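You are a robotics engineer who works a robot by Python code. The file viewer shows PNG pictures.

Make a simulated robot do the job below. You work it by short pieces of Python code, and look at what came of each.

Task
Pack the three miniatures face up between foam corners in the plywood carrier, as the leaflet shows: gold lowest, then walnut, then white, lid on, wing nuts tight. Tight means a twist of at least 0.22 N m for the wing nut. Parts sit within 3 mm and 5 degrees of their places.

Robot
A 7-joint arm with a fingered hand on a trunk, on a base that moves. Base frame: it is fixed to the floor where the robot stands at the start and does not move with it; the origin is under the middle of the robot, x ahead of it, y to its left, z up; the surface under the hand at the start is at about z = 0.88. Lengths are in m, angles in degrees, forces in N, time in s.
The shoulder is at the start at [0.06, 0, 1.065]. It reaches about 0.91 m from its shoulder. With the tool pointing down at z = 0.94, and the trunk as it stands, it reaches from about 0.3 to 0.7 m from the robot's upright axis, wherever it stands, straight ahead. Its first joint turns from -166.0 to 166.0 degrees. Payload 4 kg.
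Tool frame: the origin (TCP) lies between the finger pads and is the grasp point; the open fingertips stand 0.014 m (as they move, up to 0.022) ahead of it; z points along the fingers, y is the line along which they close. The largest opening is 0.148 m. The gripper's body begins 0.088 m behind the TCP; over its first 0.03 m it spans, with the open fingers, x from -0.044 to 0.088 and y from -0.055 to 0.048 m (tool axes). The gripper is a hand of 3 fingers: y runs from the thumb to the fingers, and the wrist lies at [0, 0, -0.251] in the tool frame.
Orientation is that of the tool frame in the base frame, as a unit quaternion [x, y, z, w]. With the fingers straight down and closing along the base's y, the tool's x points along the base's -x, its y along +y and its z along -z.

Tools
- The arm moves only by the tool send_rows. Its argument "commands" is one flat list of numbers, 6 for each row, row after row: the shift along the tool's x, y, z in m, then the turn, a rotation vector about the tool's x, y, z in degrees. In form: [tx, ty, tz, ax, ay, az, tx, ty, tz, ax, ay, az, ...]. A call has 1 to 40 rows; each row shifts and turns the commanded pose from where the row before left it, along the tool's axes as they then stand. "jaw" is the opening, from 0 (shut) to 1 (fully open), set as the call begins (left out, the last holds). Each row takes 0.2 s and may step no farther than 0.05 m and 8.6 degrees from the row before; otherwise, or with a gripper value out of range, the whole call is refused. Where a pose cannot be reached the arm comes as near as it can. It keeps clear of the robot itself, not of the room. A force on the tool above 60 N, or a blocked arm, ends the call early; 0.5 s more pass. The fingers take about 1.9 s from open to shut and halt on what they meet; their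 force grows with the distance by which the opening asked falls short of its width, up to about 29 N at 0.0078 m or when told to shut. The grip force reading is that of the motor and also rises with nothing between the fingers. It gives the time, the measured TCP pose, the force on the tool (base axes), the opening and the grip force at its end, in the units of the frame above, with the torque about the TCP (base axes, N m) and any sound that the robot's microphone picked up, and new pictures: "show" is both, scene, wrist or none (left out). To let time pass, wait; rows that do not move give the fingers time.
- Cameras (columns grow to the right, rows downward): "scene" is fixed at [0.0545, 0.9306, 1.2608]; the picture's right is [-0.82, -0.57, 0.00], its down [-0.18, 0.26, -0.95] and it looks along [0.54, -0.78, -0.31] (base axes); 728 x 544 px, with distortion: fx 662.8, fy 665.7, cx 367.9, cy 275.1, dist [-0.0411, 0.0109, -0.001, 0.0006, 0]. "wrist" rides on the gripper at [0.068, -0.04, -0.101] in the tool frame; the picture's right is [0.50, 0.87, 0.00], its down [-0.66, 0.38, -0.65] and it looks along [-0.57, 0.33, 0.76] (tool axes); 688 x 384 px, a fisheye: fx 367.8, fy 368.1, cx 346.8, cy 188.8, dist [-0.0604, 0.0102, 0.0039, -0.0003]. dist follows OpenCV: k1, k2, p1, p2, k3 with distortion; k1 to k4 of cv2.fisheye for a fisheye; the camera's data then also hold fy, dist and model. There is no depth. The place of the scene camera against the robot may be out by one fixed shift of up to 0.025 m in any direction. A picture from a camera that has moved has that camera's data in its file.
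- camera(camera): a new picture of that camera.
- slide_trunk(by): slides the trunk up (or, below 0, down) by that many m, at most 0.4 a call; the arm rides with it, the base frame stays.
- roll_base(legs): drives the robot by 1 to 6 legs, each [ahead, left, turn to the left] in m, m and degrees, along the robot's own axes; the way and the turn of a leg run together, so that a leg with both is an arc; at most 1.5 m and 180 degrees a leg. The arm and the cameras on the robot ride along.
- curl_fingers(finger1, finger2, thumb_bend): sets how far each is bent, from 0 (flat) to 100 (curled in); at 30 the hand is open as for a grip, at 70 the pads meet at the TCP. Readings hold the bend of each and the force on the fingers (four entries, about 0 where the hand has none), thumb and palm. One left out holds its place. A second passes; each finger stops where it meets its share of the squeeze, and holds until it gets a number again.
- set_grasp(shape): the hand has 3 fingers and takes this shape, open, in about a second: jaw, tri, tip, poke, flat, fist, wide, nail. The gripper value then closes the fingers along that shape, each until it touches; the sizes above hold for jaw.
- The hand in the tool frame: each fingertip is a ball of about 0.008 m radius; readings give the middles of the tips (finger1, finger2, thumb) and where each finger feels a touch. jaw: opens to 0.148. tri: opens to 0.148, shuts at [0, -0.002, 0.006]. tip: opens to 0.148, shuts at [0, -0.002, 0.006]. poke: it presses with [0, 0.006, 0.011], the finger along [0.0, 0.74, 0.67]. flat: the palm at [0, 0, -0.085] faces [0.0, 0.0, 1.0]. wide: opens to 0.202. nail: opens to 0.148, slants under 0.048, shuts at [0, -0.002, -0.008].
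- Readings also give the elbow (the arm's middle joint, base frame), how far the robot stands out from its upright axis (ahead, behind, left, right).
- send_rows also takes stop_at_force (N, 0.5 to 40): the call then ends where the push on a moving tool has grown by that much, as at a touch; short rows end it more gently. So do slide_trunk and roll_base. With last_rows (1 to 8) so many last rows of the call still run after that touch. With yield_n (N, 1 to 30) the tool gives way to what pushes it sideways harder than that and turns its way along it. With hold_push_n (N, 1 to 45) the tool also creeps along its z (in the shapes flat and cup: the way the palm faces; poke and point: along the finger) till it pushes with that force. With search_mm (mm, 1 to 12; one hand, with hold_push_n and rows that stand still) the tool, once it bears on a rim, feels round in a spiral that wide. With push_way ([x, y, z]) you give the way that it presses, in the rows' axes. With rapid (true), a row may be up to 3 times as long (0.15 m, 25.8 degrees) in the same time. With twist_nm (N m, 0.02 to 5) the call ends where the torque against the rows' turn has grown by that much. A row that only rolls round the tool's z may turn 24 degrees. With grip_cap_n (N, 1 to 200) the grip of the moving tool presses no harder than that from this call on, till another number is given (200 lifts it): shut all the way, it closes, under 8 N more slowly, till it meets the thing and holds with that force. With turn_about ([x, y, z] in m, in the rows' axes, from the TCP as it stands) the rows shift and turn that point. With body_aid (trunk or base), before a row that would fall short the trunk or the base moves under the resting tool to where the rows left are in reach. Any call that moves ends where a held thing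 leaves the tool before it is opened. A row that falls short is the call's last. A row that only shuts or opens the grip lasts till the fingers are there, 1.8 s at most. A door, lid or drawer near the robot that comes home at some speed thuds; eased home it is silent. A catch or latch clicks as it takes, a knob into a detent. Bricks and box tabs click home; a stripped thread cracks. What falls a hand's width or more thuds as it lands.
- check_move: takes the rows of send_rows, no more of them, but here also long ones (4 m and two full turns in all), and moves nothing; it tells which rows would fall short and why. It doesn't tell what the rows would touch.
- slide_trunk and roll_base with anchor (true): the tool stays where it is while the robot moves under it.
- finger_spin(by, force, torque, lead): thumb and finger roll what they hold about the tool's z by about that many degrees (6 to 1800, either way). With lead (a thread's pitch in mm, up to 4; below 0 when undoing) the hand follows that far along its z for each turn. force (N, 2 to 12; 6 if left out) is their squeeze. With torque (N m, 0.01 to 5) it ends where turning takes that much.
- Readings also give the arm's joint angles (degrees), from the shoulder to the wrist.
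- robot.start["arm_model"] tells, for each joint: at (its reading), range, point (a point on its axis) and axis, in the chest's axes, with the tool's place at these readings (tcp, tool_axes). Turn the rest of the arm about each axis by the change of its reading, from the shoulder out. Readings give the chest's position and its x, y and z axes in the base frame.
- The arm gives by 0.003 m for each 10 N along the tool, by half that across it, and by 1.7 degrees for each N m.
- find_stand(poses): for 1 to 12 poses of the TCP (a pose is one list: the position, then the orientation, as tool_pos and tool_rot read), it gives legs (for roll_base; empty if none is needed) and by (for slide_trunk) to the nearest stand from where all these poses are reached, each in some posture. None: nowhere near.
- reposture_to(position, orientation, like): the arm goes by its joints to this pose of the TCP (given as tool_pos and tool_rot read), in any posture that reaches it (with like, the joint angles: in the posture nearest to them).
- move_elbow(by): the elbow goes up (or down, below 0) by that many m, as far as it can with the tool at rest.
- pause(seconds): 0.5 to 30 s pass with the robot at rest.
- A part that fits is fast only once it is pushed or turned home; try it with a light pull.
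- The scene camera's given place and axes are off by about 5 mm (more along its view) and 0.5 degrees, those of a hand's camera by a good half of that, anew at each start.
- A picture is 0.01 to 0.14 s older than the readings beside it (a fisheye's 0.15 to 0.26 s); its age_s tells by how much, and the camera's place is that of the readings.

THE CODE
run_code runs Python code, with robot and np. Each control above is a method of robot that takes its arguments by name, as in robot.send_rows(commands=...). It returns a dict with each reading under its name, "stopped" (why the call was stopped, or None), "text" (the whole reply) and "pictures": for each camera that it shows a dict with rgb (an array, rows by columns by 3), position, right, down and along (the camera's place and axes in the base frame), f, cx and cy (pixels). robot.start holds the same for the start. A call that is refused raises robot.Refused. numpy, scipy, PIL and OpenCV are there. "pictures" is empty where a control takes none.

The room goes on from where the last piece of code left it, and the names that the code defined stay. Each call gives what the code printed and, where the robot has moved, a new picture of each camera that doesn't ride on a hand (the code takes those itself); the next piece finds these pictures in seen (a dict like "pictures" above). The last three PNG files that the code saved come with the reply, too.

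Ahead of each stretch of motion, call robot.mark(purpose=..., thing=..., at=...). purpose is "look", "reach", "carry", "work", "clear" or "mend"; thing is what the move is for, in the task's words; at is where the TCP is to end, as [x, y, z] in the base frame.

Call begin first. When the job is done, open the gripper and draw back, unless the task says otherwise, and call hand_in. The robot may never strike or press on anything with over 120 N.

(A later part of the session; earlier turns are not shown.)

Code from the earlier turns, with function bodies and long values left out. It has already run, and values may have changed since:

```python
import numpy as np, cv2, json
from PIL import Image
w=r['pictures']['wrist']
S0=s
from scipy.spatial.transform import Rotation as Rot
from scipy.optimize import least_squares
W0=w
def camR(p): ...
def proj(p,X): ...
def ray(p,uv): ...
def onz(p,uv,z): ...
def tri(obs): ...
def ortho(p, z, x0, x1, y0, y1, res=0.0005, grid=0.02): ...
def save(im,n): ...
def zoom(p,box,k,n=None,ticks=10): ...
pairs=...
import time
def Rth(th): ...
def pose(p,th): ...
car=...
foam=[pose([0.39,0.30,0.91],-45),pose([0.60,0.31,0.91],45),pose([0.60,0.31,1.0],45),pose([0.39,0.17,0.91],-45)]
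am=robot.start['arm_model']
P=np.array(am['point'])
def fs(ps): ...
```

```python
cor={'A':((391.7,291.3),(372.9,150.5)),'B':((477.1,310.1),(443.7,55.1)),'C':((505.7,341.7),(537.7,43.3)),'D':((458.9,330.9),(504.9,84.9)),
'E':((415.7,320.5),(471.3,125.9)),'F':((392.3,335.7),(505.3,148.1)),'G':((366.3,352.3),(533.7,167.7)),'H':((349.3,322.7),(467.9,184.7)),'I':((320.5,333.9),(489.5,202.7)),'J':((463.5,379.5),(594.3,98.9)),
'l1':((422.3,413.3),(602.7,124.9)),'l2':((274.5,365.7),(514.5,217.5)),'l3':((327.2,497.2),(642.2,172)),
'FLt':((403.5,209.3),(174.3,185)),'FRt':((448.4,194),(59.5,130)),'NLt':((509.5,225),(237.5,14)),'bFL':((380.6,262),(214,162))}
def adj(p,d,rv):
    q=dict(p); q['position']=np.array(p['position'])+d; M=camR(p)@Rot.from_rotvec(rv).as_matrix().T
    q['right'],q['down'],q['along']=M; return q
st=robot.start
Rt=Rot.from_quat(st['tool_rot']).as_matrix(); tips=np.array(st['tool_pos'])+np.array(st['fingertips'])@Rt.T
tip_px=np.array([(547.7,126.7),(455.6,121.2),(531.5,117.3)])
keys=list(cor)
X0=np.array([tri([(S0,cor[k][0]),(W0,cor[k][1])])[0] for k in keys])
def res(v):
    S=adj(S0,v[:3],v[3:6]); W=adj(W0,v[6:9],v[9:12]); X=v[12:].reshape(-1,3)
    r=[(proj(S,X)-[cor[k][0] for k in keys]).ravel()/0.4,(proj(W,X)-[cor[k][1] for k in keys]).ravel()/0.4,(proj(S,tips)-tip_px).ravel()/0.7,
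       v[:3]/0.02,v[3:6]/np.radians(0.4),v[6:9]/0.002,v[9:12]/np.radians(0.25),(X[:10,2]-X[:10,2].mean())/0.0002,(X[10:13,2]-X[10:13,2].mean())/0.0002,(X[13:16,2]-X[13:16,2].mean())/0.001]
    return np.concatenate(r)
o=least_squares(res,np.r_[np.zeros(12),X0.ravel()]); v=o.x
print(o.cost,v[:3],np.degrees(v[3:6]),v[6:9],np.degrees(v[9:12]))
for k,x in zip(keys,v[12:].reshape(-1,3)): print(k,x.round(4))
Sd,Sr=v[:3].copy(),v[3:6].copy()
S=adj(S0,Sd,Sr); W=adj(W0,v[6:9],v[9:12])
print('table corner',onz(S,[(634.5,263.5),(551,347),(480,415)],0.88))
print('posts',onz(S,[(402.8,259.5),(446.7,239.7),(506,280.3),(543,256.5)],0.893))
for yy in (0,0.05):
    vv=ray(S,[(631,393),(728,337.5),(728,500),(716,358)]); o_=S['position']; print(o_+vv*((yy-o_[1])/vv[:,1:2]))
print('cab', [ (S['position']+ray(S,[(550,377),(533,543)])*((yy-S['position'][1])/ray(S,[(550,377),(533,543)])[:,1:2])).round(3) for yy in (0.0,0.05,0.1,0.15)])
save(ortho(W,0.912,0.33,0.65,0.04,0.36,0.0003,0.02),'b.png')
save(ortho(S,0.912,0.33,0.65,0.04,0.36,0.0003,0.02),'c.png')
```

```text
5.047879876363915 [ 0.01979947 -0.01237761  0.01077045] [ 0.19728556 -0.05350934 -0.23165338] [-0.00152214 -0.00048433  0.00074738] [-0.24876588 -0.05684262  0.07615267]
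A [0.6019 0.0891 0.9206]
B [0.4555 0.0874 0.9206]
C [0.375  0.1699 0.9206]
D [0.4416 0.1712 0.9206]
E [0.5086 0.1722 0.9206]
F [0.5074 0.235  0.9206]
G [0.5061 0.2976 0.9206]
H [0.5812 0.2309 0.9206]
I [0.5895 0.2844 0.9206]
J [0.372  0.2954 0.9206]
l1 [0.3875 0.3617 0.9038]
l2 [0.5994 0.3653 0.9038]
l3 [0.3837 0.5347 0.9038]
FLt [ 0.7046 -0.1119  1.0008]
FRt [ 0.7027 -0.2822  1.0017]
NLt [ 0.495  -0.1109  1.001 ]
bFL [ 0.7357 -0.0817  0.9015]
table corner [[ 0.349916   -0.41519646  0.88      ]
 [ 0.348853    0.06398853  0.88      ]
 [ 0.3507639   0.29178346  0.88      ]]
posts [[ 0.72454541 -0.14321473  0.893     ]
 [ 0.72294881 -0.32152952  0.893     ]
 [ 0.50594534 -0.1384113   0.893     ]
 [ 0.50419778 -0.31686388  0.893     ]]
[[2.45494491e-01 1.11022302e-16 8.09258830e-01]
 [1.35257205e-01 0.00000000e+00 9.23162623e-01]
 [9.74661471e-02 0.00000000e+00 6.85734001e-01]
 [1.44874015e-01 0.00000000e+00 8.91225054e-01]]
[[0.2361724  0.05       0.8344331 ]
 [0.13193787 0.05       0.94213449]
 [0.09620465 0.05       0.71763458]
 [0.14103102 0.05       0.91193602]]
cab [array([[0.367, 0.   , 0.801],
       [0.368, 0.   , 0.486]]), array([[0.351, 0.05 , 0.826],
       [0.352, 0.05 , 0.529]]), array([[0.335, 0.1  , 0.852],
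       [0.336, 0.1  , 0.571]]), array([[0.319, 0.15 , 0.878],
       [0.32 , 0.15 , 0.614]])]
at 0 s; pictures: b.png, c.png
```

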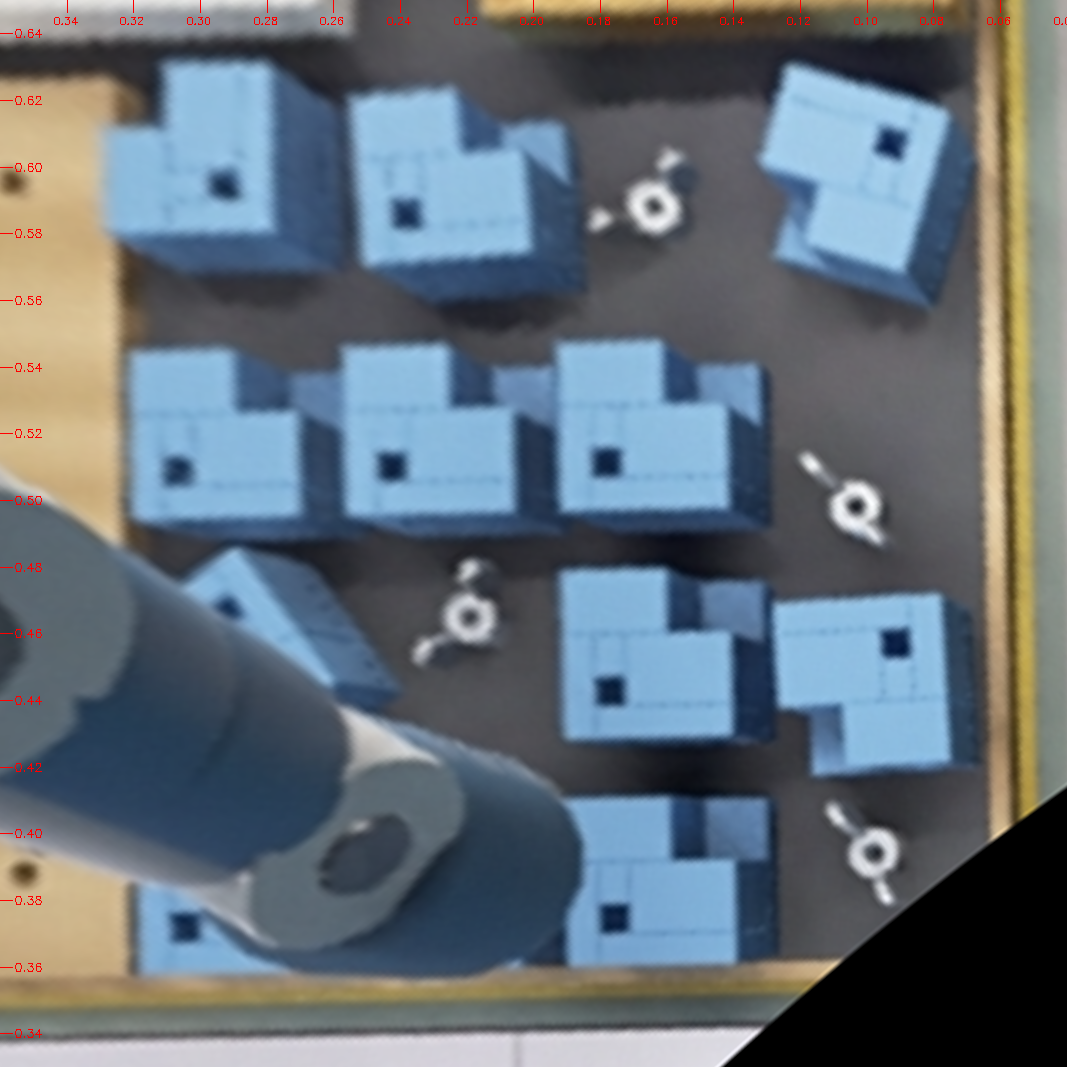

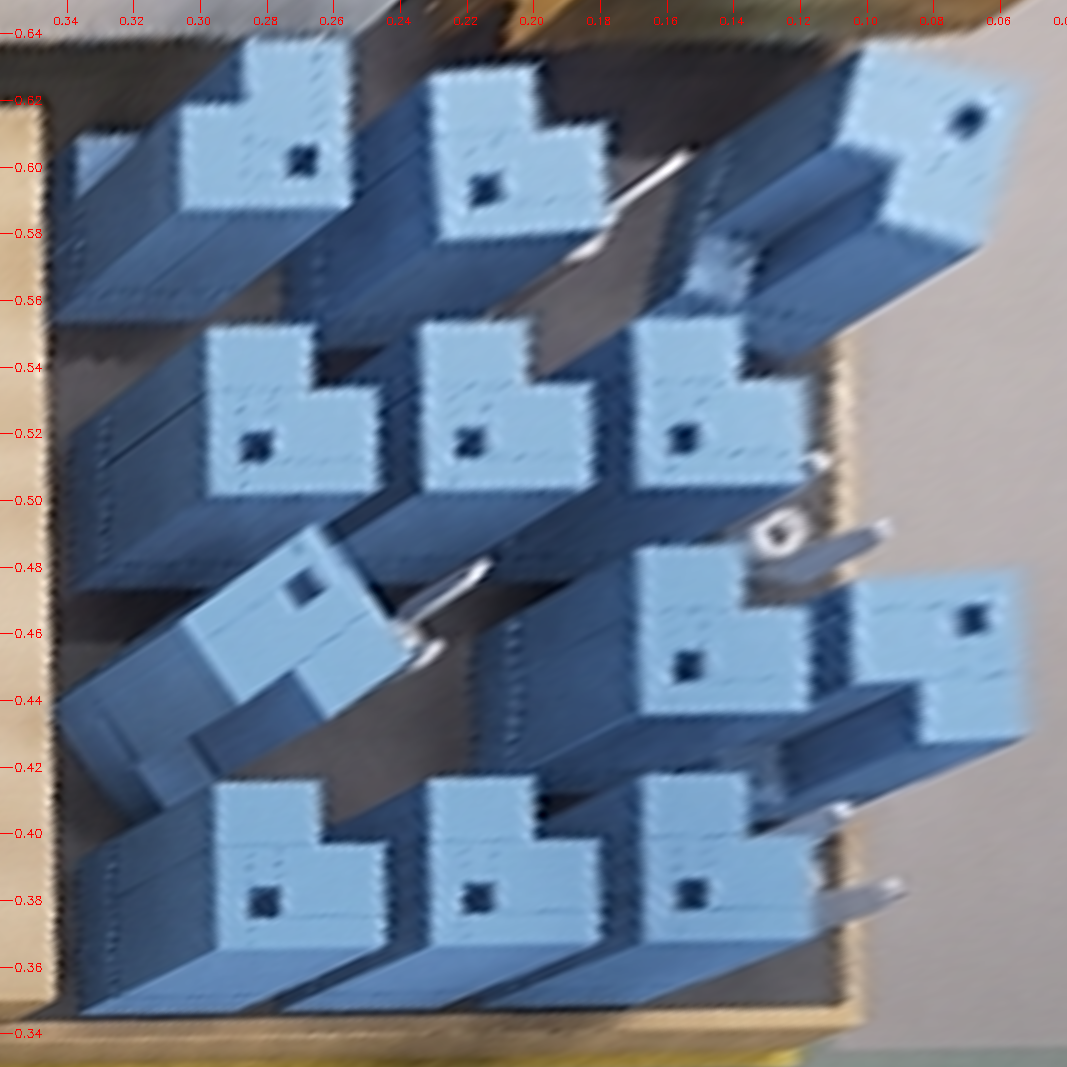

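```python
for y in [-0.3,-0.4,-0.5,-0.6,-0.7,-0.8]:
    print(y,[ (x,fs([pose([x,y,0.96],-135)])) for x in [0.3,0.4,0.5,0.55,0.6]])
for y in [0.3,0.5,0.7]:
    print(y,[ (x,fs([pose([x,y,0.96],-135)])) for x in [0.5,0.55,0.6,0.63,0.66]])
```

```text
-0.3 [(0.3, ([], 0.0)), (0.4, ([], 0.0)), (0.5, ([[0.075, 0.0, 0.0]], 0.0)), (0.55, ([[0.075, 0.0, 0.0]], 0.0)), (0.6, ([[0.15, 0.0, 0.0]], -0.1))]
-0.4 [(0.3, ([], 0.0)), (0.4, ([[0.075, 0.0, 0.0]], 0.0)), (0.5, ([[0.075, 0.0, 0.0]], 0.0)), (0.55, ([[0.15, 0.0, 0.0]], -0.1)), (0.6, ([[0.15, 0.0, 0.0]], -0.1))]
-0.5 [(0.3, ([[0.075, 0.0, 0.0], [0.0, 0.0, -15.0]], 0.0)), (0.4, ([[0.075, 0.0, 0.0], [0.0, 0.0, -15.0]], 0.0)), (0.5, ([[0.15, -0.9, 0.0]], 0.0)), (0.55, ([[0.225, -0.9, 0.0]], 0.0)), (0.6, ([[0.225, -0.9, 0.0]], 0.0))]
-0.6 [(0.3, ([[0.0, -0.9, 0.0]], 0.0)), (0.4, ([[0.0, -0.9, 0.0]], 0.0)), (0.5, ([[0.075, -0.9, 0.0]], 0.0)), (0.55, ([[0.15, -0.9, 0.0]], 0.0)), (0.6, ([[0.15, -0.9, 0.0]], 0.0))]
-0.7 [(0.3, ([[0.0, -0.9, 0.0]], 0.0)), (0.4, ([[0.0, -0.9, 0.0]], 0.0)), (0.5, ([[0.0, -0.9, 0.0]], 0.0)), (0.55, ([[0.075, -0.9, 0.0]], 0.0)), (0.6, ([[0.075, -0.9, 0.0]], 0.0))]
-0.8 [(0.3, ([[0.0, -0.9, 0.0]], 0.0)), (0.4, ([[0.0, -0.9, 0.0]], 0.0)), (0.5, ([[0.0, -0.9, 0.0]], 0.0)), (0.55, ([[0.0, -0.9, 0.0]], 0.0)), (0.6, ([[0.075, -0.9, 0.0]], 0.0))]
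0.3 [(0.5, ([[0.075, 0.0, 0.0]], 0.0)), (0.55, ([[0.075, 0.0, 0.0]], 0.0)), (0.6, ([[0.075, 0.075, 0.0]], 0.0)), (0.63, ([[0.075, 0.15, 0.0]], 0.0)), (0.66, ([[0.15, 0.15, 0.0]], -0.1))]
0.5 [(0.5, ([[0.075, 0.15, 0.0]], 0.0)), (0.55, ([[0.075, 0.225, 0.0]], 0.0)), (0.6, ([[0.075, 0.3, 0.0]], 0.0)), (0.63, ([[0.075, 0.375, 0.0]], 0.0)), (0.66, ([[0.15, 0.375, 0.0]], -0.1))]
0.7 [(0.5, ([[0.075, 0.375, 0.0]], 0.0)), (0.55, ([[0.15, 0.375, 0.0]], -0.1)), (0.6, ([[0.15, 0.45, 0.0]], -0.1)), (0.63, ([[0.15, 0.525, 0.0]], -0.1)), (0.66, ([[0.15, 0.525, 0.0]], -0.1))]
at 0 s; pictures: scene
```

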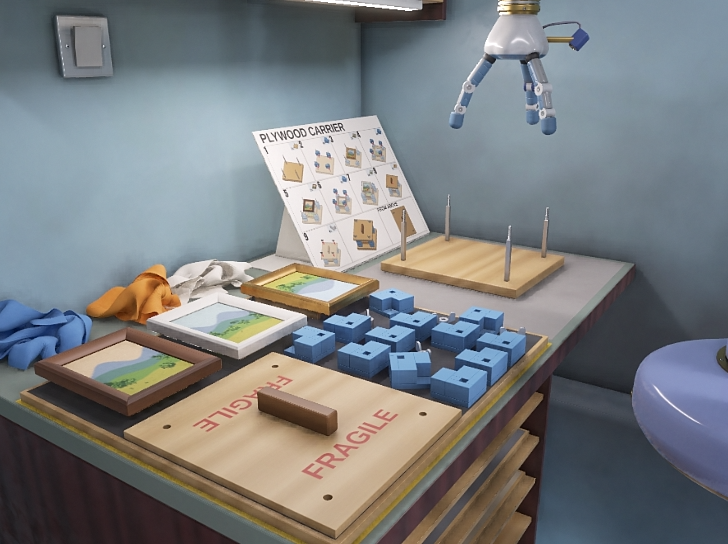

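```python
LOG=[]; PICS={}
def rd(r):
    global last; last=r; LOG.append({k:v for k,v in r.items() if k not in('pictures','text')}); return r
def brief(r):
    Rm=Rot.from_quat(r['tool_rot']).as_matrix(); th=np.degrees(np.arctan2(-Rm[1,1],-Rm[0,1]))
    print('t',r['time_s'],'stop',r['stopped'],'pos',r['tool_pos'],'th %.2f'%th,'z',Rm[:,2].round(4),'F',r['ft_force'],'T',r['wrist_torque'],'gap',r['finger_gap'],'gf',r['gripper_force'])
def snap(name):
    p=robot.camera(camera='wrist')['pictures']['wrist']; p['tool_pos']=np.array(last['tool_pos']); p['tool_R']=Rot.from_quat(last['tool_rot']).as_matrix(); p['tips']=np.array(last['fingertips']); PICS[name]=p; return p
W0['tool_pos']=np.array(st['tool_pos']); W0['tool_R']=Rt; W0['tips']=np.array(st['fingertips']); PICS['w0']=W0
robot.mark(purpose='reach',thing='foam corner',at=[0.54,-0.026,1.27])
r=rd(robot.roll_base(legs=[[0.073,0,0]])); print(r['text']); snap('w1')
r=rd(robot.slide_trunk(by=0.085)); print(r['text']); snap('w2')
for k in ('w0','w1','w2'):
    p=PICS[k]; print(k,(p['position']-p['tool_pos'])@p['tool_R'],(camR(p)@p['tool_R']).round(4).tolist())
save(cv2.resize(PICS['w2']['rgb'],None,fx=2,fy=2,interpolation=cv2.INTER_CUBIC),'a.png')
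```

```text
time_s: 1.4
tool_pos: [0.5395, -0.0259, 1.185]
tool_rot: [-0.001, 1.0, 0.0, 0.0]
ft_force: [0.6, 0.2, 0.1]
wrist_torque: [0.01, 0.02, 0.0]
finger_gap: 0.1481
gripper_force: 0.1
shape: jaw
bend: [30.0, 30.0, 30.0]
finger forces: [0.0, 0.0, 0.1, 0.0, 0.0, 0.0]
fingertips: [[0.0702, 0.041, 0.0057], [-0.0714, 0.0411, 0.0056], [0.0, -0.0816, 0.0049]]
joint angles: [-17.0, 9.1, -24.3, 80.4, 3.7, 91.3, -96.9]
elbow: [0.218, 0.0114, 1.3934]
trunk travel left (down, up): [-0.5, 0.09]
robot x, y, heading: [0.0715, -0.0019, 0.2]
stands out: [0.55, 0.324, 0.329, 0.261]
chest position: [0.0735, -0.0003, 1.0643]
chest axes: [[1.0, 0.0, -0.0004], [0.0, 1.0, -0.0001], [0.0004, 0.0001, 1.0]]
time_s: 3.0
tool_pos: [0.5401, -0.0253, 1.2699]
tool_rot: [-0.001, 1.0, 0.0, 0.0]
ft_force: [1.1, -0.4, 0.4]
wrist_torque: [0.01, -0.03, 0.01]
finger_gap: 0.1481
gripper_force: 0.1
shape: jaw
bend: [30.0, 30.0, 30.0]
finger forces: [0.0, 0.0, 0.0, 0.1, 0.0, 0.1]
fingertips: [[0.0702, 0.041, 0.0057], [-0.0714, 0.0411, 0.0056], [0.0, -0.0816, 0.0049]]
joint angles: [-16.9, 9.1, -24.0, 80.4, 3.6, 91.3, -96.8]
elbow: [0.2173, 0.0125, 1.4778]
trunk travel left (down, up): [-0.585, 0.005]
robot x, y, heading: [0.0712, -0.0019, 0.2]
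stands out: [0.55, 0.324, 0.329, 0.261]
chest position: [0.0714, -0.0001, 1.1482]
chest axes: [[1.0, 0.0, -0.0001], [0.0, 1.0, -0.0001], [0.0001, 0.0001, 1.0]]
w0 [ 0.06927566 -0.03776152 -0.103     ] [[0.4985, 0.8669, 0.0001], [-0.6567, 0.3777, -0.6527], [-0.5659, 0.3253, 0.7576]]
w1 [ 0.06837846 -0.03916332 -0.1028    ] [[0.4994, 0.8663, 0.0005], [-0.6554, 0.3782, -0.6537], [-0.5665, 0.3262, 0.7567]]
w2 [ 0.06957706 -0.03846092 -0.1037    ] [[0.4982, 0.8671, 0.0002], [-0.6562, 0.3772, -0.6535], [-0.5667, 0.3254, 0.7569]]
at 3 s; pictures: scene, a.png
```

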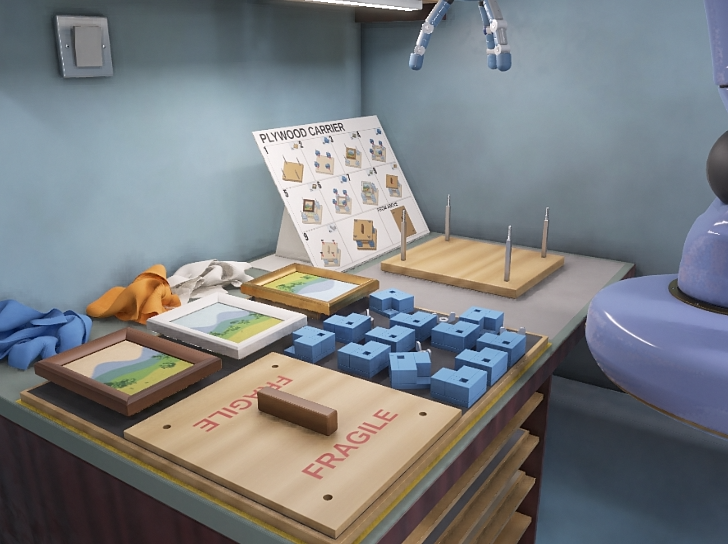

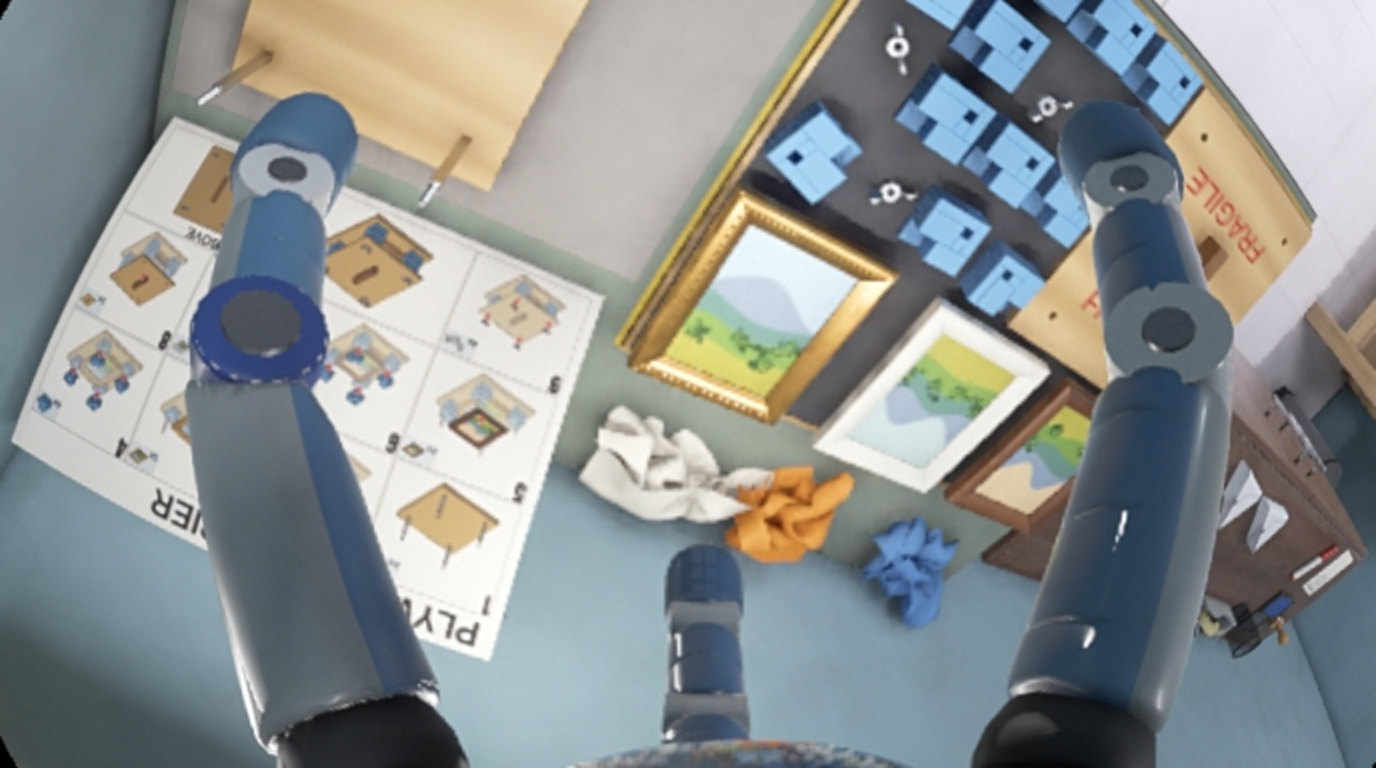

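```python
def cur():
    return np.array(last['tool_pos']),Rot.from_quat(last['tool_rot']).as_matrix()
def thof(Rm): return np.degrees(np.arctan2(-Rm[1,1],-Rm[0,1]))
def unwrap_th(th):
    # keep the thumb azimuth in the wrist's range, guided by joint 7
    j=last['joint angles']; p,_=cur(); az=np.degrees(np.arctan2(p[1],p[0]-0.13))
    guess=-96.9-j[6]-90+az+3
    return th+360*np.round((guess-th)/360)
def mkrows(p0,R0,poses):
    rows=[]; p,Rm=p0,R0
    for q,Q in poses:
        rows+=list(Rm.T@(q-p))+list(np.degrees(Rot.from_matrix(Rm.T@Q).as_rotvec())); p,Rm=q,Q
    return [float(x) for x in rows]
def plan(wps,step=0.04,astep=8.0,blend=0.03,p0=None,R0=None,ease=True):
    # wps: list of (x,y,z,th) with th unwrapped; straight legs with rounded corners
    if p0 is None: p0,R0=cur()
    th0=unwrap_th(thof(R0))
    K=np.array([list(p0)+[th0]]+[list(w) for w in wps],float)
    pts=[K[0]]
    for i in range(1,len(K)-1):
        a,b,c=K[i-1],K[i],K[i+1]; la=np.linalg.norm((b-a)[:3]); lc=np.linalg.norm((c-b)[:3])
        fa=min(0.5,blend/max(la,1e-6)); fc=min(0.5,blend/max(lc,1e-6))
        s=b+(a-b)*fa; e=b+(c-b)*fc
        for t in np.linspace(0,1,12): pts.append((1-t)**2*s+2*t*(1-t)*b+t*t*e)
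    pts.append(K[-1]); pts=np.array(pts)
    d=np.diff(pts,axis=0); c=np.maximum(np.linalg.norm(d[:,:3],axis=1)/step,np.abs(d[:,3])/astep)+1e-9
    s=np.r_[0,np.cumsum(c)]; L=s[-1]
    if ease and L>1.5:
        n=int(np.ceil(L+1.0)); wgt=np.ones(n); wgt[0]=0.6; wgt[-1]=0.4
    else:
        n=max(1,int(np.ceil(L))); wgt=np.ones(n)
    u=np.cumsum(wgt)/wgt.sum()*L
    out=np.stack([np.interp(u,s,pts[:,k]) for k in range(4)],1)
    return p0,R0,[(o[:3],Rth(o[3])) for o in out]
def go(wps,jaw=None,step=0.04,astep=8.0,blend=0.03,check=True,ease=True,extra=0,**kw):
    p0,R0,poses=plan(wps,step,astep,blend,ease=ease)
    rows=mkrows(p0,R0,poses)+[0.0]*6*extra
    r=None
    for i in range(0,len(rows),240):
        part=rows[i:i+240]
        if check:
            c=robot.check_move(commands=part)
            if 'short' in c['text'] and 'no row' not in c['text'].lower(): print('CHECK:',c['text']); 
        a=dict(kw)
        if jaw is not None: a['jaw']=float(jaw)
        r=rd(robot.send_rows(commands=part,**a))
        if r['stopped']: break
    brief(r); return r
def big(p,n='a.png',k=2): save(cv2.resize(p['rgb'],None,fx=k,fy=k,interpolation=cv2.INTER_CUBIC),n)
p0,R0,poses=plan([(0.45,0.21,1.06,-45)])
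c=robot.check_move(commands=mkrows(p0,R0,poses)); print(c)
robot.mark(purpose='reach',thing='foam corner',at=[0.378,0.29,0.93])
r=go([(0.45,0.21,1.06,-45)],jaw=0.34,check=False); print(r['text'])
big(snap('w3'))
```

```text
{'stopped': None, 'text': 'every row is in reach\nfingertips at the last pose, as now bent (base frame): [[0.371, 0.189, 1.055], [0.471, 0.289, 1.055], [0.508, 0.152, 1.055]]', 'every row is in reach': '', 'fingertips at the last pose, as now bent (base frame)': [[0.371, 0.189, 1.055], [0.471, 0.289, 1.055], [0.508, 0.152, 1.055]], 'pictures': {}}
t 5.6 stop None pos [0.4485, 0.2087, 1.0603] th -45.08 z [-0.0011 -0.0026 -1.    ] F [0.2, 0.4, -0.3] T [0.03, -0.01, 0.02] gap 0.0504 gf 0.1
time_s: 5.6
tool_pos: [0.4485, 0.2087, 1.0603]
tool_rot: [-0.382, 0.924, -0.001, -0.001]
ft_force: [0.2, 0.4, -0.3]
wrist_torque: [0.03, -0.01, 0.02]
finger_gap: 0.0504
gripper_force: 0.1
shape: jaw
bend: [56.0, 56.0, 56.0]
finger forces: [0.0, 0.0, 0.1, 0.0, 0.1, 0.0]
fingertips: [[0.0294, 0.0172, 0.0059], [-0.0283, 0.0172, 0.0062], [0.0005, -0.0332, 0.0057]]
joint angles: [-36.1, 10.7, -2.9, 115.9, 0.5, 53.6, -102.0]
elbow: [0.2112, 0.055, 1.4736]
joints allow a turn about the tool's z of: [330.0, -70.0]
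trunk travel left (down, up): [-0.585, 0.005]
robot x, y, heading: [0.0712, -0.0019, 0.2]
stands out: [0.434, 0.324, 0.329, 0.261]
chest position: [0.0712, -0.0001, 1.1482]
chest axes: [[1.0, 0.0, 0.0], [0.0, 1.0, -0.0001], [0.0, 0.0001, 1.0]]
at 6 s; pictures: scene, a.png
```

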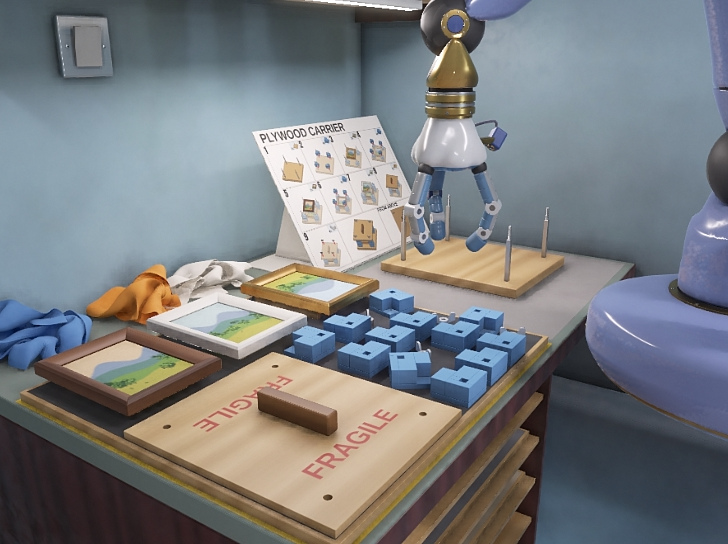

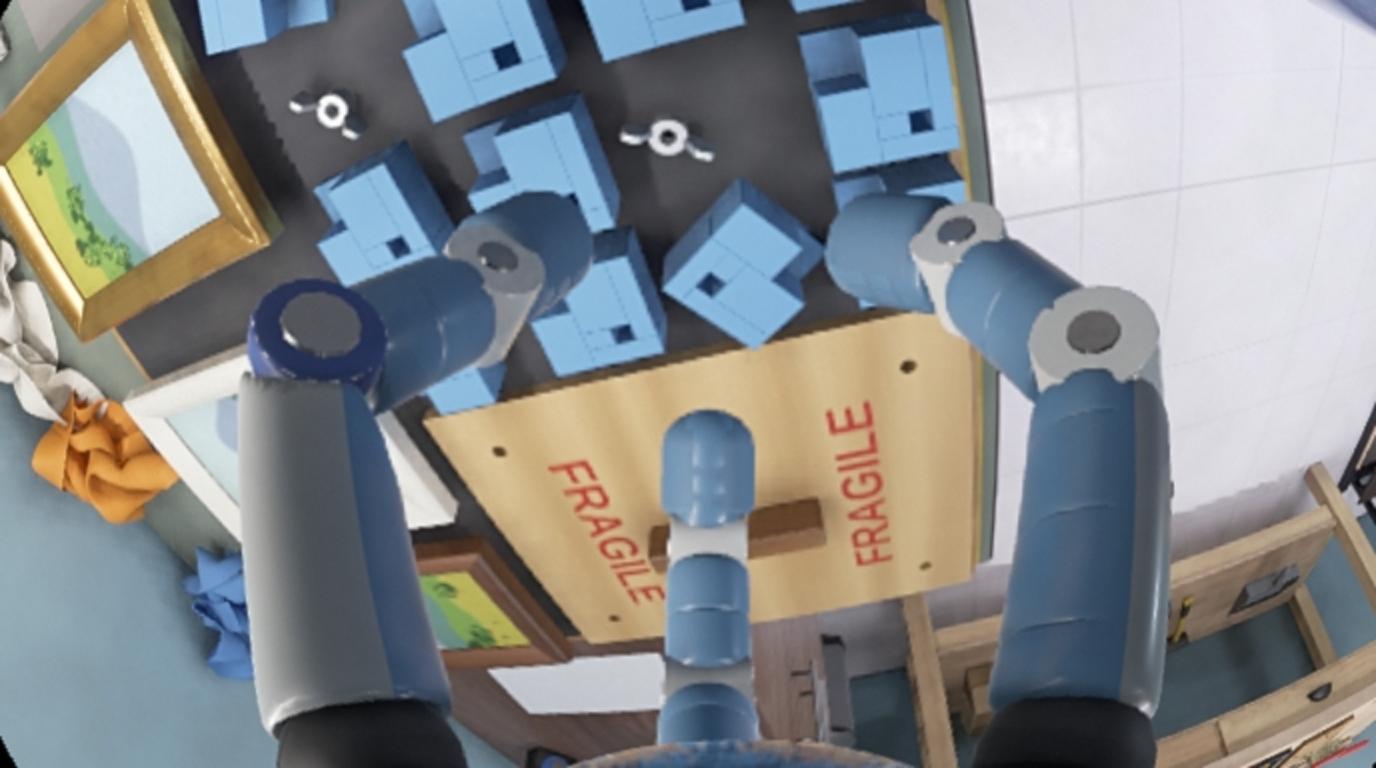

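```python
def blob(p,uv,rad,dark=True):
    g=p['rgb'].astype(float).mean(2); x,y=uv; H,Wd=g.shape
    for it in range(3):
        x0,x1,y0,y1=int(round(x-rad)),int(round(x+rad))+1,int(round(y-rad)),int(round(y+rad))+1
        if x0<0 or y0<0 or x1>Wd or y1>H: return None
        k=6; sub=cv2.resize(g[y0:y1,x0:x1],None,fx=k,fy=k,interpolation=cv2.INTER_CUBIC)
        hi=np.percentile(sub,70); lo=np.percentile(sub,2)
        m=(sub<lo+0.55*(hi-lo)).astype(np.uint8); n,lab,stt,cen=cv2.connectedComponentsWithStats(m)
        best=None
        for i in range(1,n):
            if stt[i,0]==0 or stt[i,1]==0 or stt[i,0]+stt[i,2]==m.shape[1] or stt[i,1]+stt[i,3]==m.shape[0] or stt[i,4]<60: continue
            if best is None or stt[i,4]>stt[best,4]: best=i
        if best is None or hi-lo<35: return None
        x,y=x0+(cen[best,0]+0.5)/k-0.5,y0+(cen[best,1]+0.5)/k-0.5
    return np.array([x,y])
PT={k:x for k,x in zip(keys,v[12:].reshape(-1,3))}
PT['K']=np.array([0.465,0.291,0.9206]); PT['L']=np.array([0.3735,0.2325,0.9206]); PT['l4']=np.array([0.596,0.538,0.9038])
OBS={}
ims=[]
for n in ('w0','w1','w2','w3'):
    p=PICS[n]; im=cv2.resize(p['rgb'],None,fx=2,fy=2,interpolation=cv2.INTER_CUBIC)
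    for k in list('ABCDEFGHIJKL')+['l1','l2','l3','l4']:
        u=proj(p,PT[k]); d=np.linalg.norm(PT[k]-p['position']); b=blob(p,u,max(5,0.0115/d*368))
        if b is not None and np.linalg.norm(b-u)<6:
            OBS[n,k]=b; cv2.circle(im,tuple(int(t) for t in b*2+1),2,(255,0,0),-1); cv2.putText(im,k,tuple(int(t) for t in b*2+6),0,0.5,(255,0,0),1)
    ims.append(im)
save(np.vstack([np.hstack([i[:500,700:] for i in ims[:2]]),np.hstack([ims[2][:500,700:],ims[3][:500,350:1026]])]),'a.png')
print({k:b.round(1).tolist() for k,b in OBS.items()})
zoom(seen['scene'],(390,130,530,270),7,'b.png')
```

```text
{('w0', 'A'): [372.8, 150.7], ('w0', 'B'): [443.9, 55.2], ('w0', 'C'): [537.8, 43.4], ('w0', 'D'): [505.0, 85.2], ('w0', 'E'): [471.5, 126.2], ('w0', 'F'): [505.5, 148.4], ('w0', 'G'): [533.9, 167.8], ('w0', 'H'): [467.9, 184.7], ('w0', 'I'): [489.4, 202.9], ('w0', 'l1'): [602.7, 125.1], ('w0', 'l2'): [514.4, 217.7], ('w0', 'l3'): [642.2, 172.1], ('w1', 'A'): [405.9, 107.3], ('w1', 'D'): [540.2, 41.9], ('w1', 'E'): [507.4, 83.7], ('w1', 'F'): [539.9, 109.8], ('w1', 'H'): [501.6, 148.8], ('w1', 'I'): [522.1, 170.3], ('w1', 'J'): [623.6, 63.3], ('w1', 'L'): [600.4, 33.9], ('w1', 'l1'): [630.3, 92.4], ('w1', 'l2'): [544.2, 189.1], ('w1', 'l3'): [665.8, 145.6], ('w2', 'A'): [397.2, 78.3], ('w2', 'D'): [512.5, 21.7], ('w2', 'E'): [484.9, 57.9], ('w2', 'F'): [515.8, 81.4], ('w2', 'H'): [483.1, 116.3], ('w2', 'I'): [503.1, 137.3], ('w2', 'J'): [591.8, 40.7], ('w2', 'L'): [567.7, 14.6], ('w2', 'l1'): [601.7, 68.3], ('w2', 'l2'): [526.0, 157.4], ('w3', 'K'): [354.9, 142.0], ('w3', 'l1'): [453.6, 182.9], ('w3', 'l2'): [249.3, 225.4], ('w3', 'l3'): [462.5, 282.5], ('w3', 'l4'): [306.8, 308.8]}
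at 6 s; pictures: a.png, b.png
```

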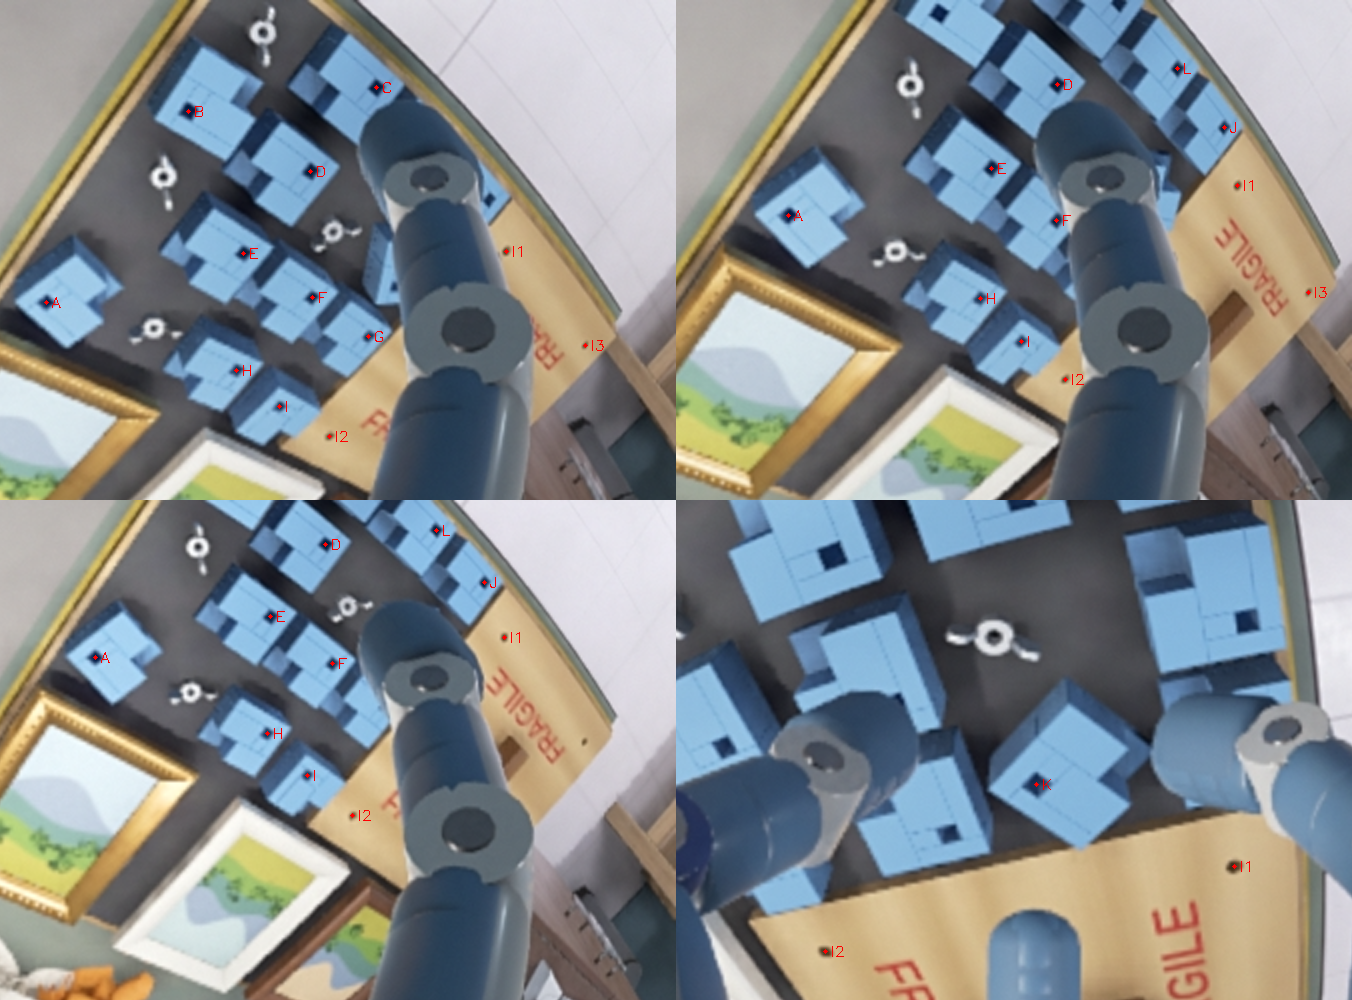

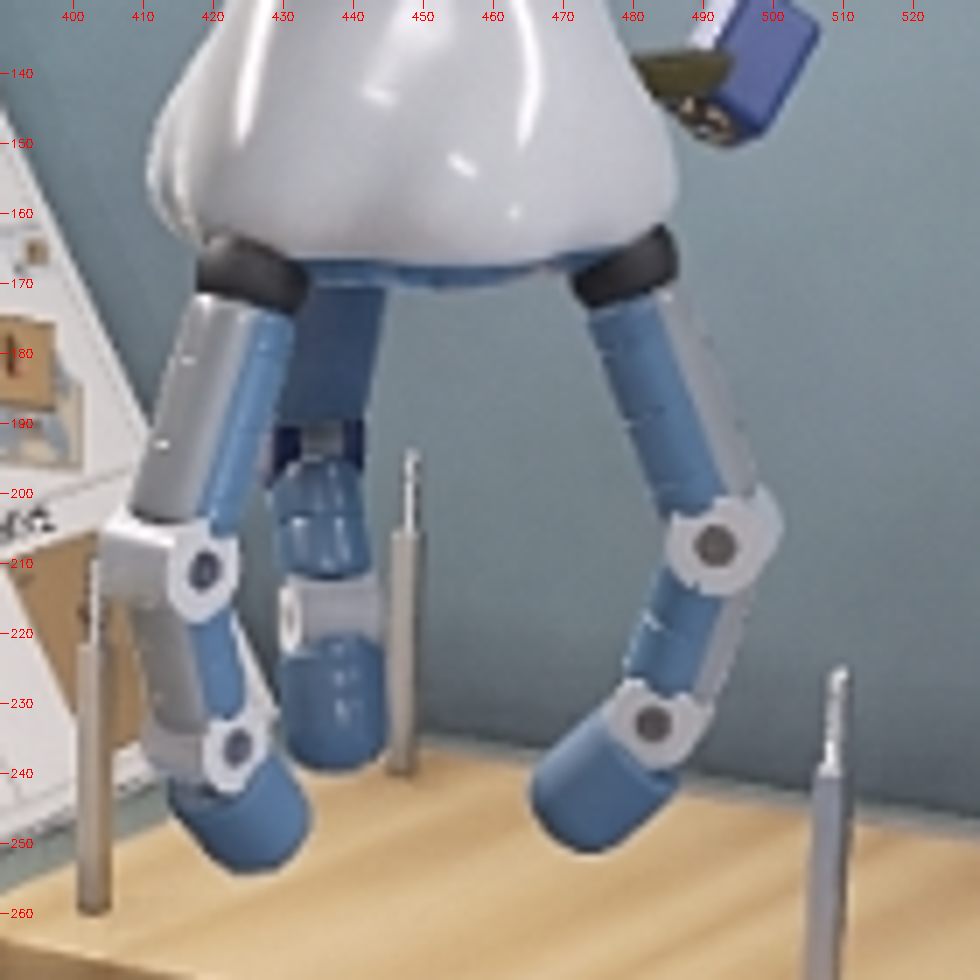

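```python
for k,u in {'E':(252.5,27),'H':(198.5,122.5),'G':(310.5,166),'L':(459.5,60)}.items():
    b=blob(PICS['w3'],u,12); print(k,b); OBS['w3',k]=b
for k in cor:
    OBS['S',k]=np.array(cor[k][0])
    if k in('FLt','FRt','NLt','bFL'): OBS['w0',k]=np.array(cor[k][1])
OBS['S','K']=np.array((400.1,356.5)); OBS['S','L']=np.array((485.7,359.5))
def wcam(p,m,dv=None):
    # m: mount correction (3 shift, 3 rotvec) in camera axes
    M=camR(p); q=dict(p); pos=np.array(p['position'])+M.T@m[:3]; M2=Rot.from_rotvec(m[3:6]).as_matrix()@M
    if dv is not None: pos=pos+dv[:3]; M2=M2@Rot.from_rotvec(dv[3:6]).as_matrix().T
    q['position']=pos; q['right'],q['down'],q['along']=M2; return q
TIPOBS=[(tips,tip_px)]
p3=PICS['w3']; TIPOBS.append((p3['tool_pos']+p3['tips']@p3['tool_R'].T,np.array([(473.2,243.3),(426,246),(436.7,232.3)])))
def BA(verbose=True):
    views=sorted({n for n,k in OBS if n!='S'}); ks=sorted({k for n,k in OBS})
    nv=len(views)
    grp=[[i for i,k in enumerate(ks) if k in list('ABCDEFGHIJKL')],[i for i,k in enumerate(ks) if k in('l1','l2','l3','l4')],[i for i,k in enumerate(ks) if k in('FLt','FRt','NLt','NRt')]]
    byv={n:([ks.index(k) for (m,k) in OBS if m==n],np.array([OBS[m,k] for (m,k) in OBS if m==n])) for n in views+['S']}
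    def f(v):
        X=v[12+6*nv:].reshape(-1,3); S=adj(S0,v[:3],v[3:6]); r=[]
        r.append((proj(S,X[byv['S'][0]])-byv['S'][1]).ravel()/0.3)
        for i,n in enumerate(views):
            dv=v[12+6*i:18+6*i]; r.append((proj(wcam(PICS[n],v[6:12],dv),X[byv[n][0]])-byv[n][1]).ravel()/0.25); r+= [dv[:3]/0.0004,dv[3:]/0.0008]
        for T,u in TIPOBS: r.append((proj(S,T)-u).ravel()/0.8)
        r+=[v[:3]/0.02,v[3:6]/np.radians(0.4),v[6:9]/0.002,v[9:12]/np.radians(0.25)]
        for g,s in zip(grp,(0.0001,0.0001,0.0005)): r.append((X[g,2]-X[g,2].mean())/s)
        return np.concatenate(r)
    o=least_squares(f,np.r_[Sd,Sr,np.zeros(6+6*nv),np.array([PT[k] for k in ks]).ravel()],loss='soft_l1',x_scale=0.001)
    v=o.x; sd=np.sqrt(np.diag(np.linalg.inv(o.jac.T@o.jac)))
    if verbose:
        print('cost',o.cost,len(o.fun)); print('S',v[:3].round(4),np.degrees(v[3:6]).round(2),'M',(v[6:9]*1e3).round(2),np.degrees(v[9:12]).round(2),'sd',(sd[6:9]*1e3).round(2),np.degrees(sd[9:12]).round(2))
        for i,n in enumerate(views): print(n,(v[12+6*i:15+6*i]*1e3).round(2),np.degrees(v[15+6*i:18+6*i]).round(3))
        for i,k in enumerate(ks): print(k,v[12+6*nv+3*i:][:3].round(4),(sd[12+6*nv+3*i:][:3]*1e3).round(1))
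    for i,k in enumerate(ks): PT[k]=v[12+6*nv+3*i:][:3].copy()
    return v[:3].copy(),v[3:6].copy(),v[6:12].copy(),{n:v[12+6*i:18+6*i].copy() for i,n in enumerate(views)}
Sd,Sr,MC,DV=BA(); S=adj(S0,Sd,Sr)
def WC(n): return wcam(PICS[n],MC,DV.get(n))
zoom(PICS['w3'],(130,20,430,190),5,'a.png')
save(ortho(WC('w3'),PT['A'][2],0.33,0.65,0.14,0.36,0.00025,0.02),'b.png')
```

```text
E [252.78583188  27.59608432]
H [198.94131798 123.19588604]
G [311.09429825 166.54661493]
L [460.01843222  60.18657649]
cost 27.65962282624651 197
S [ 0.0137 -0.0047  0.0135] [ 0.25 -0.04 -0.13] M [-1.37 -2.   -4.43] [-0.14 -0.02  0.24] sd [1.19 1.32 0.95] [0.11 0.14 0.14]
w0 [0.55 0.02 0.65] [ 0.014 -0.112 -0.003]
w1 [-0.48  0.5   0.27] [ 0.071  0.024 -0.012]
w2 [-0.07 -0.07 -0.27] [-0.032  0.003  0.013]
w3 [ 0.31 -0.33 -0.55] [-0.059 -0.007  0.008]
A [0.6032 0.0887 0.9188] [1.  1.5 1. ]
B [0.4549 0.087  0.9188] [0.8 1.3 1. ]
C [0.3733 0.1703 0.9188] [0.9 1.2 1. ]
D [0.4409 0.1717 0.9188] [0.9 1.3 1. ]
E [0.5083 0.1729 0.9188] [1.  1.3 1. ]
F [0.5071 0.2365 0.9188] [1.1 1.4 1. ]
FLt [ 0.7069 -0.1143  0.9995] [1.8 2.  1.1]
FRt [ 0.7059 -0.2868  1.    ] [2.  2.6 1.2]
G [0.5055 0.3    0.9188] [1.2 1.5 1. ]
H [0.5819 0.2322 0.9188] [1.2 1.5 1. ]
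I [0.5904 0.2865 0.9188] [1.3 1.6 1. ]
J [0.3704 0.2975 0.9188] [1.2 1.4 1. ]
K [0.464  0.2857 0.9188] [1.2 1.4 1. ]
L [0.3718 0.2339 0.9188] [1.  1.2 1. ]
NLt [ 0.4952 -0.1138  0.9996] [0.9 1.5 1.1]
bFL [ 0.7387 -0.0837  0.8989] [1.6 2.  1.3]
l1 [0.3856 0.3643 0.902 ] [1.3 1.4 1.1]
l2 [0.6    0.3682 0.902 ] [1.5 1.7 1.1]
l3 [0.3814 0.5393 0.902 ] [1.8 1.8 1.1]
l4 [0.5967 0.543  0.902 ] [2.  2.3 1.1]
at 6 s; pictures: a.png, b.png
```

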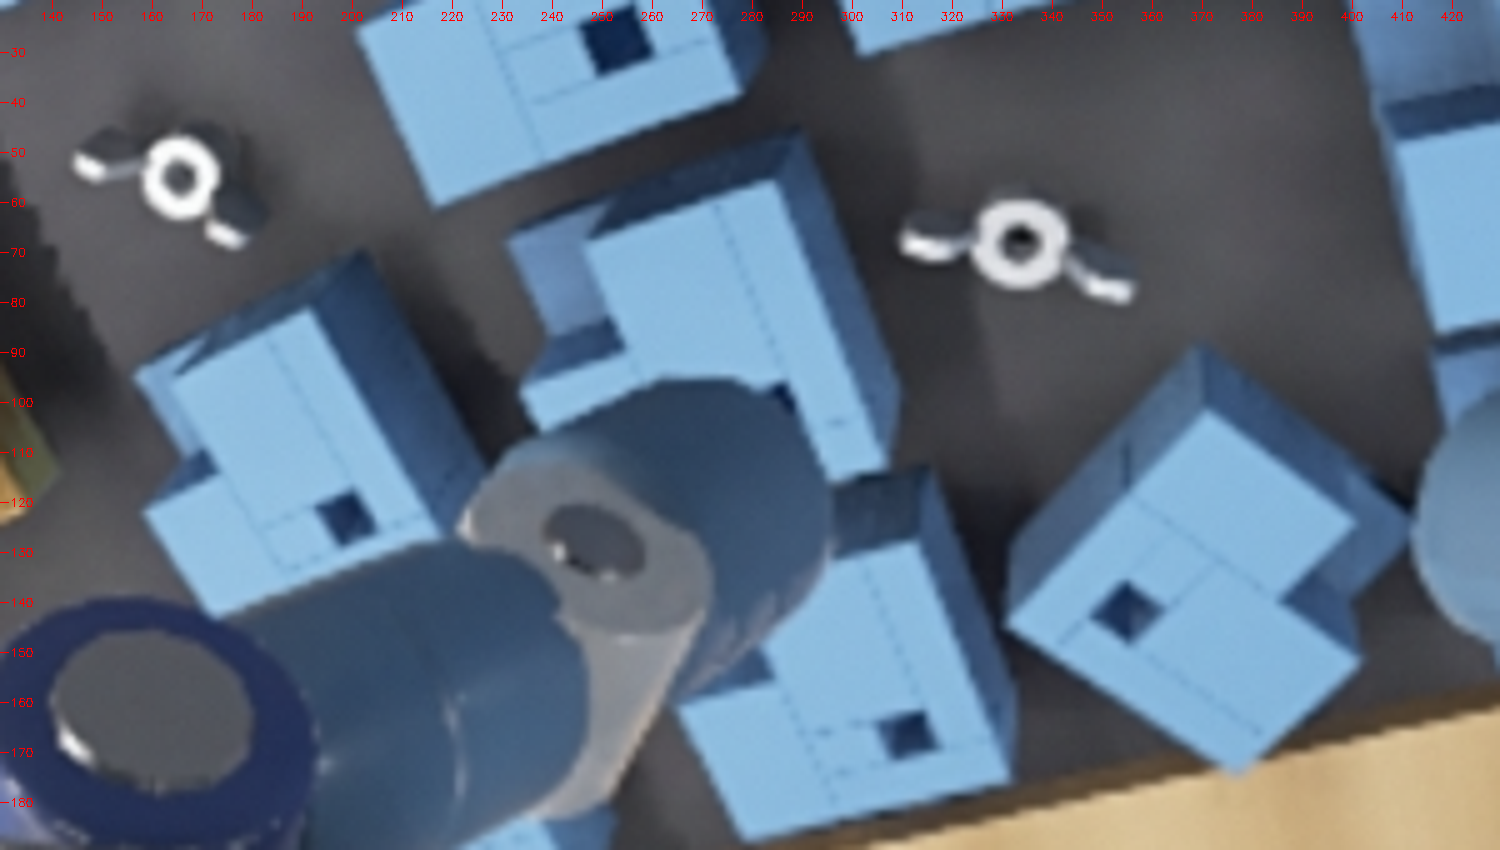

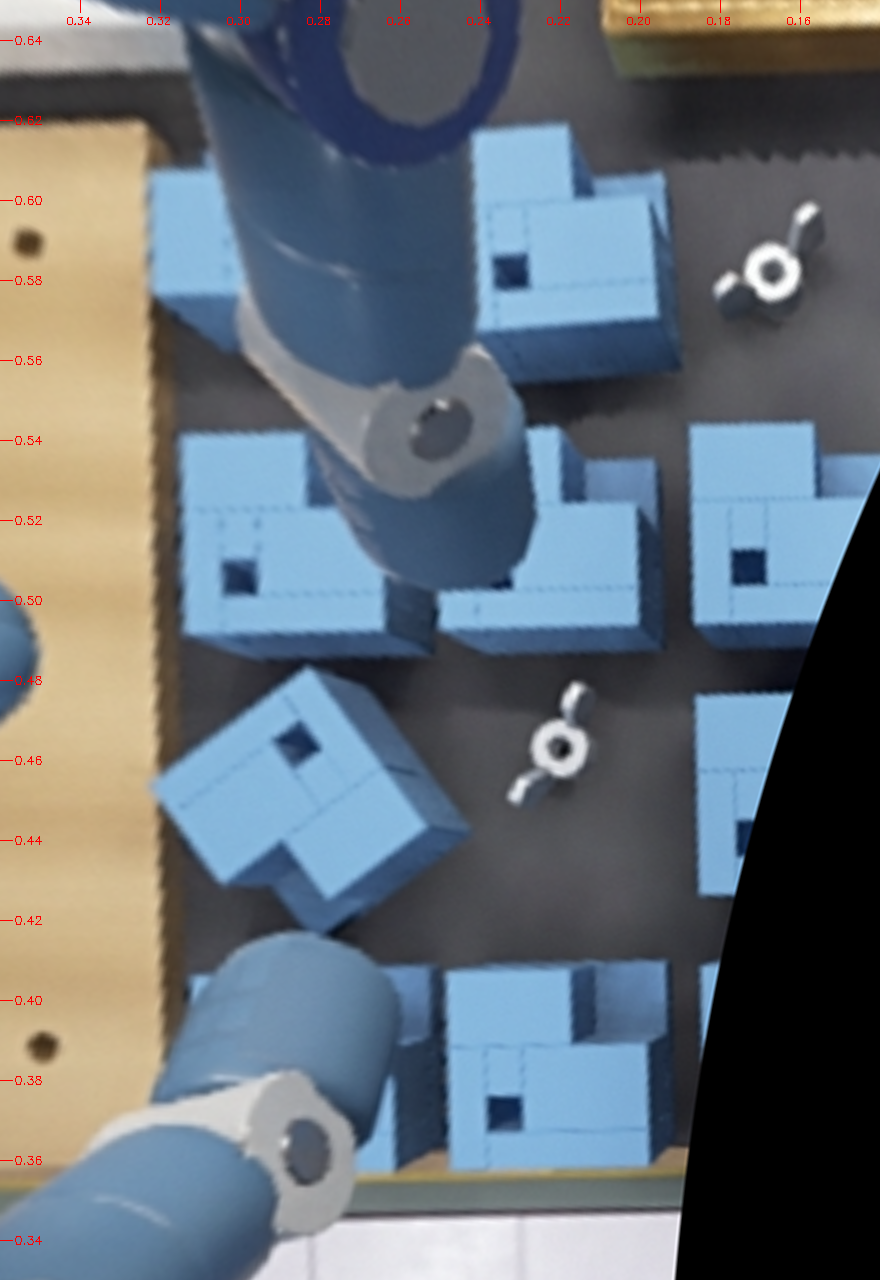

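```python
def chk(rows):
    c=robot.check_move(commands=rows)
    return c['text'].startswith('every row is in reach'),c['text']
def go(wps,jaw=None,step=0.04,astep=8.0,blend=0.03,ease=True,extra=0,quiet=False,**kw):
    p0,R0,poses=plan(wps,step,astep,blend,ease=ease)
    rows=mkrows(p0,R0,poses)+[0.0]*6*extra
    ok,t=chk(rows[:240])
    if not ok: raise RuntimeError(t)
    for i in range(0,len(rows),240):
        a=dict(kw)
        if jaw is not None: a['jaw']=float(jaw)
        r=rd(robot.send_rows(commands=rows[i:i+240],**a))
        if r['stopped']: break
    if not quiet: brief(r)
    return r
robot.mark(purpose='reach',thing='foam corner',at=[0.3756,0.2924,0.917])
r=go([(0.3756,0.2924,0.955,-44)]); big(snap('w4'))
print(r['fingertips'],r['joint angles'])
for k in ('w0','w1','w2','w3','w4'):
    p=PICS[k]; print(k,((p['position']-p['tool_pos'])@p['tool_R']).round(4),np.degrees(Rot.from_matrix((camR(p)@p['tool_R']).T@camR(W0)@Rt).as_rotvec()).round(3))
```

```text
t 7.1 stop None pos [0.3755, 0.2948, 0.9551] th -44.20 z [-8.0e-04  1.8e-03 -1.0e+00] F [-0.3, 0.0, -1.1] T [0.02, -0.02, 0.02] gap 0.0503 gf 0.1
[[0.0294, 0.0172, 0.0059], [-0.029, 0.0175, 0.0059], [0.0005, -0.0332, 0.0057]] [-50.3, 22.5, 0.2, 121.7, 0.1, 35.6, -85.5]
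w0 [ 0.0693 -0.0378 -0.103 ] [-0.  0. -0.]
w1 [ 0.0684 -0.0392 -0.1028] [-0.02  -0.075 -0.064]
w2 [ 0.0696 -0.0385 -0.1037] [-0.027 -0.055  0.019]
w3 [ 0.0677 -0.0389 -0.1033] [-0.077  0.007 -0.106]
w4 [ 0.0692 -0.0396 -0.1017] [-0.062 -0.13  -0.091]
at 7 s; pictures: scene, a.png
```

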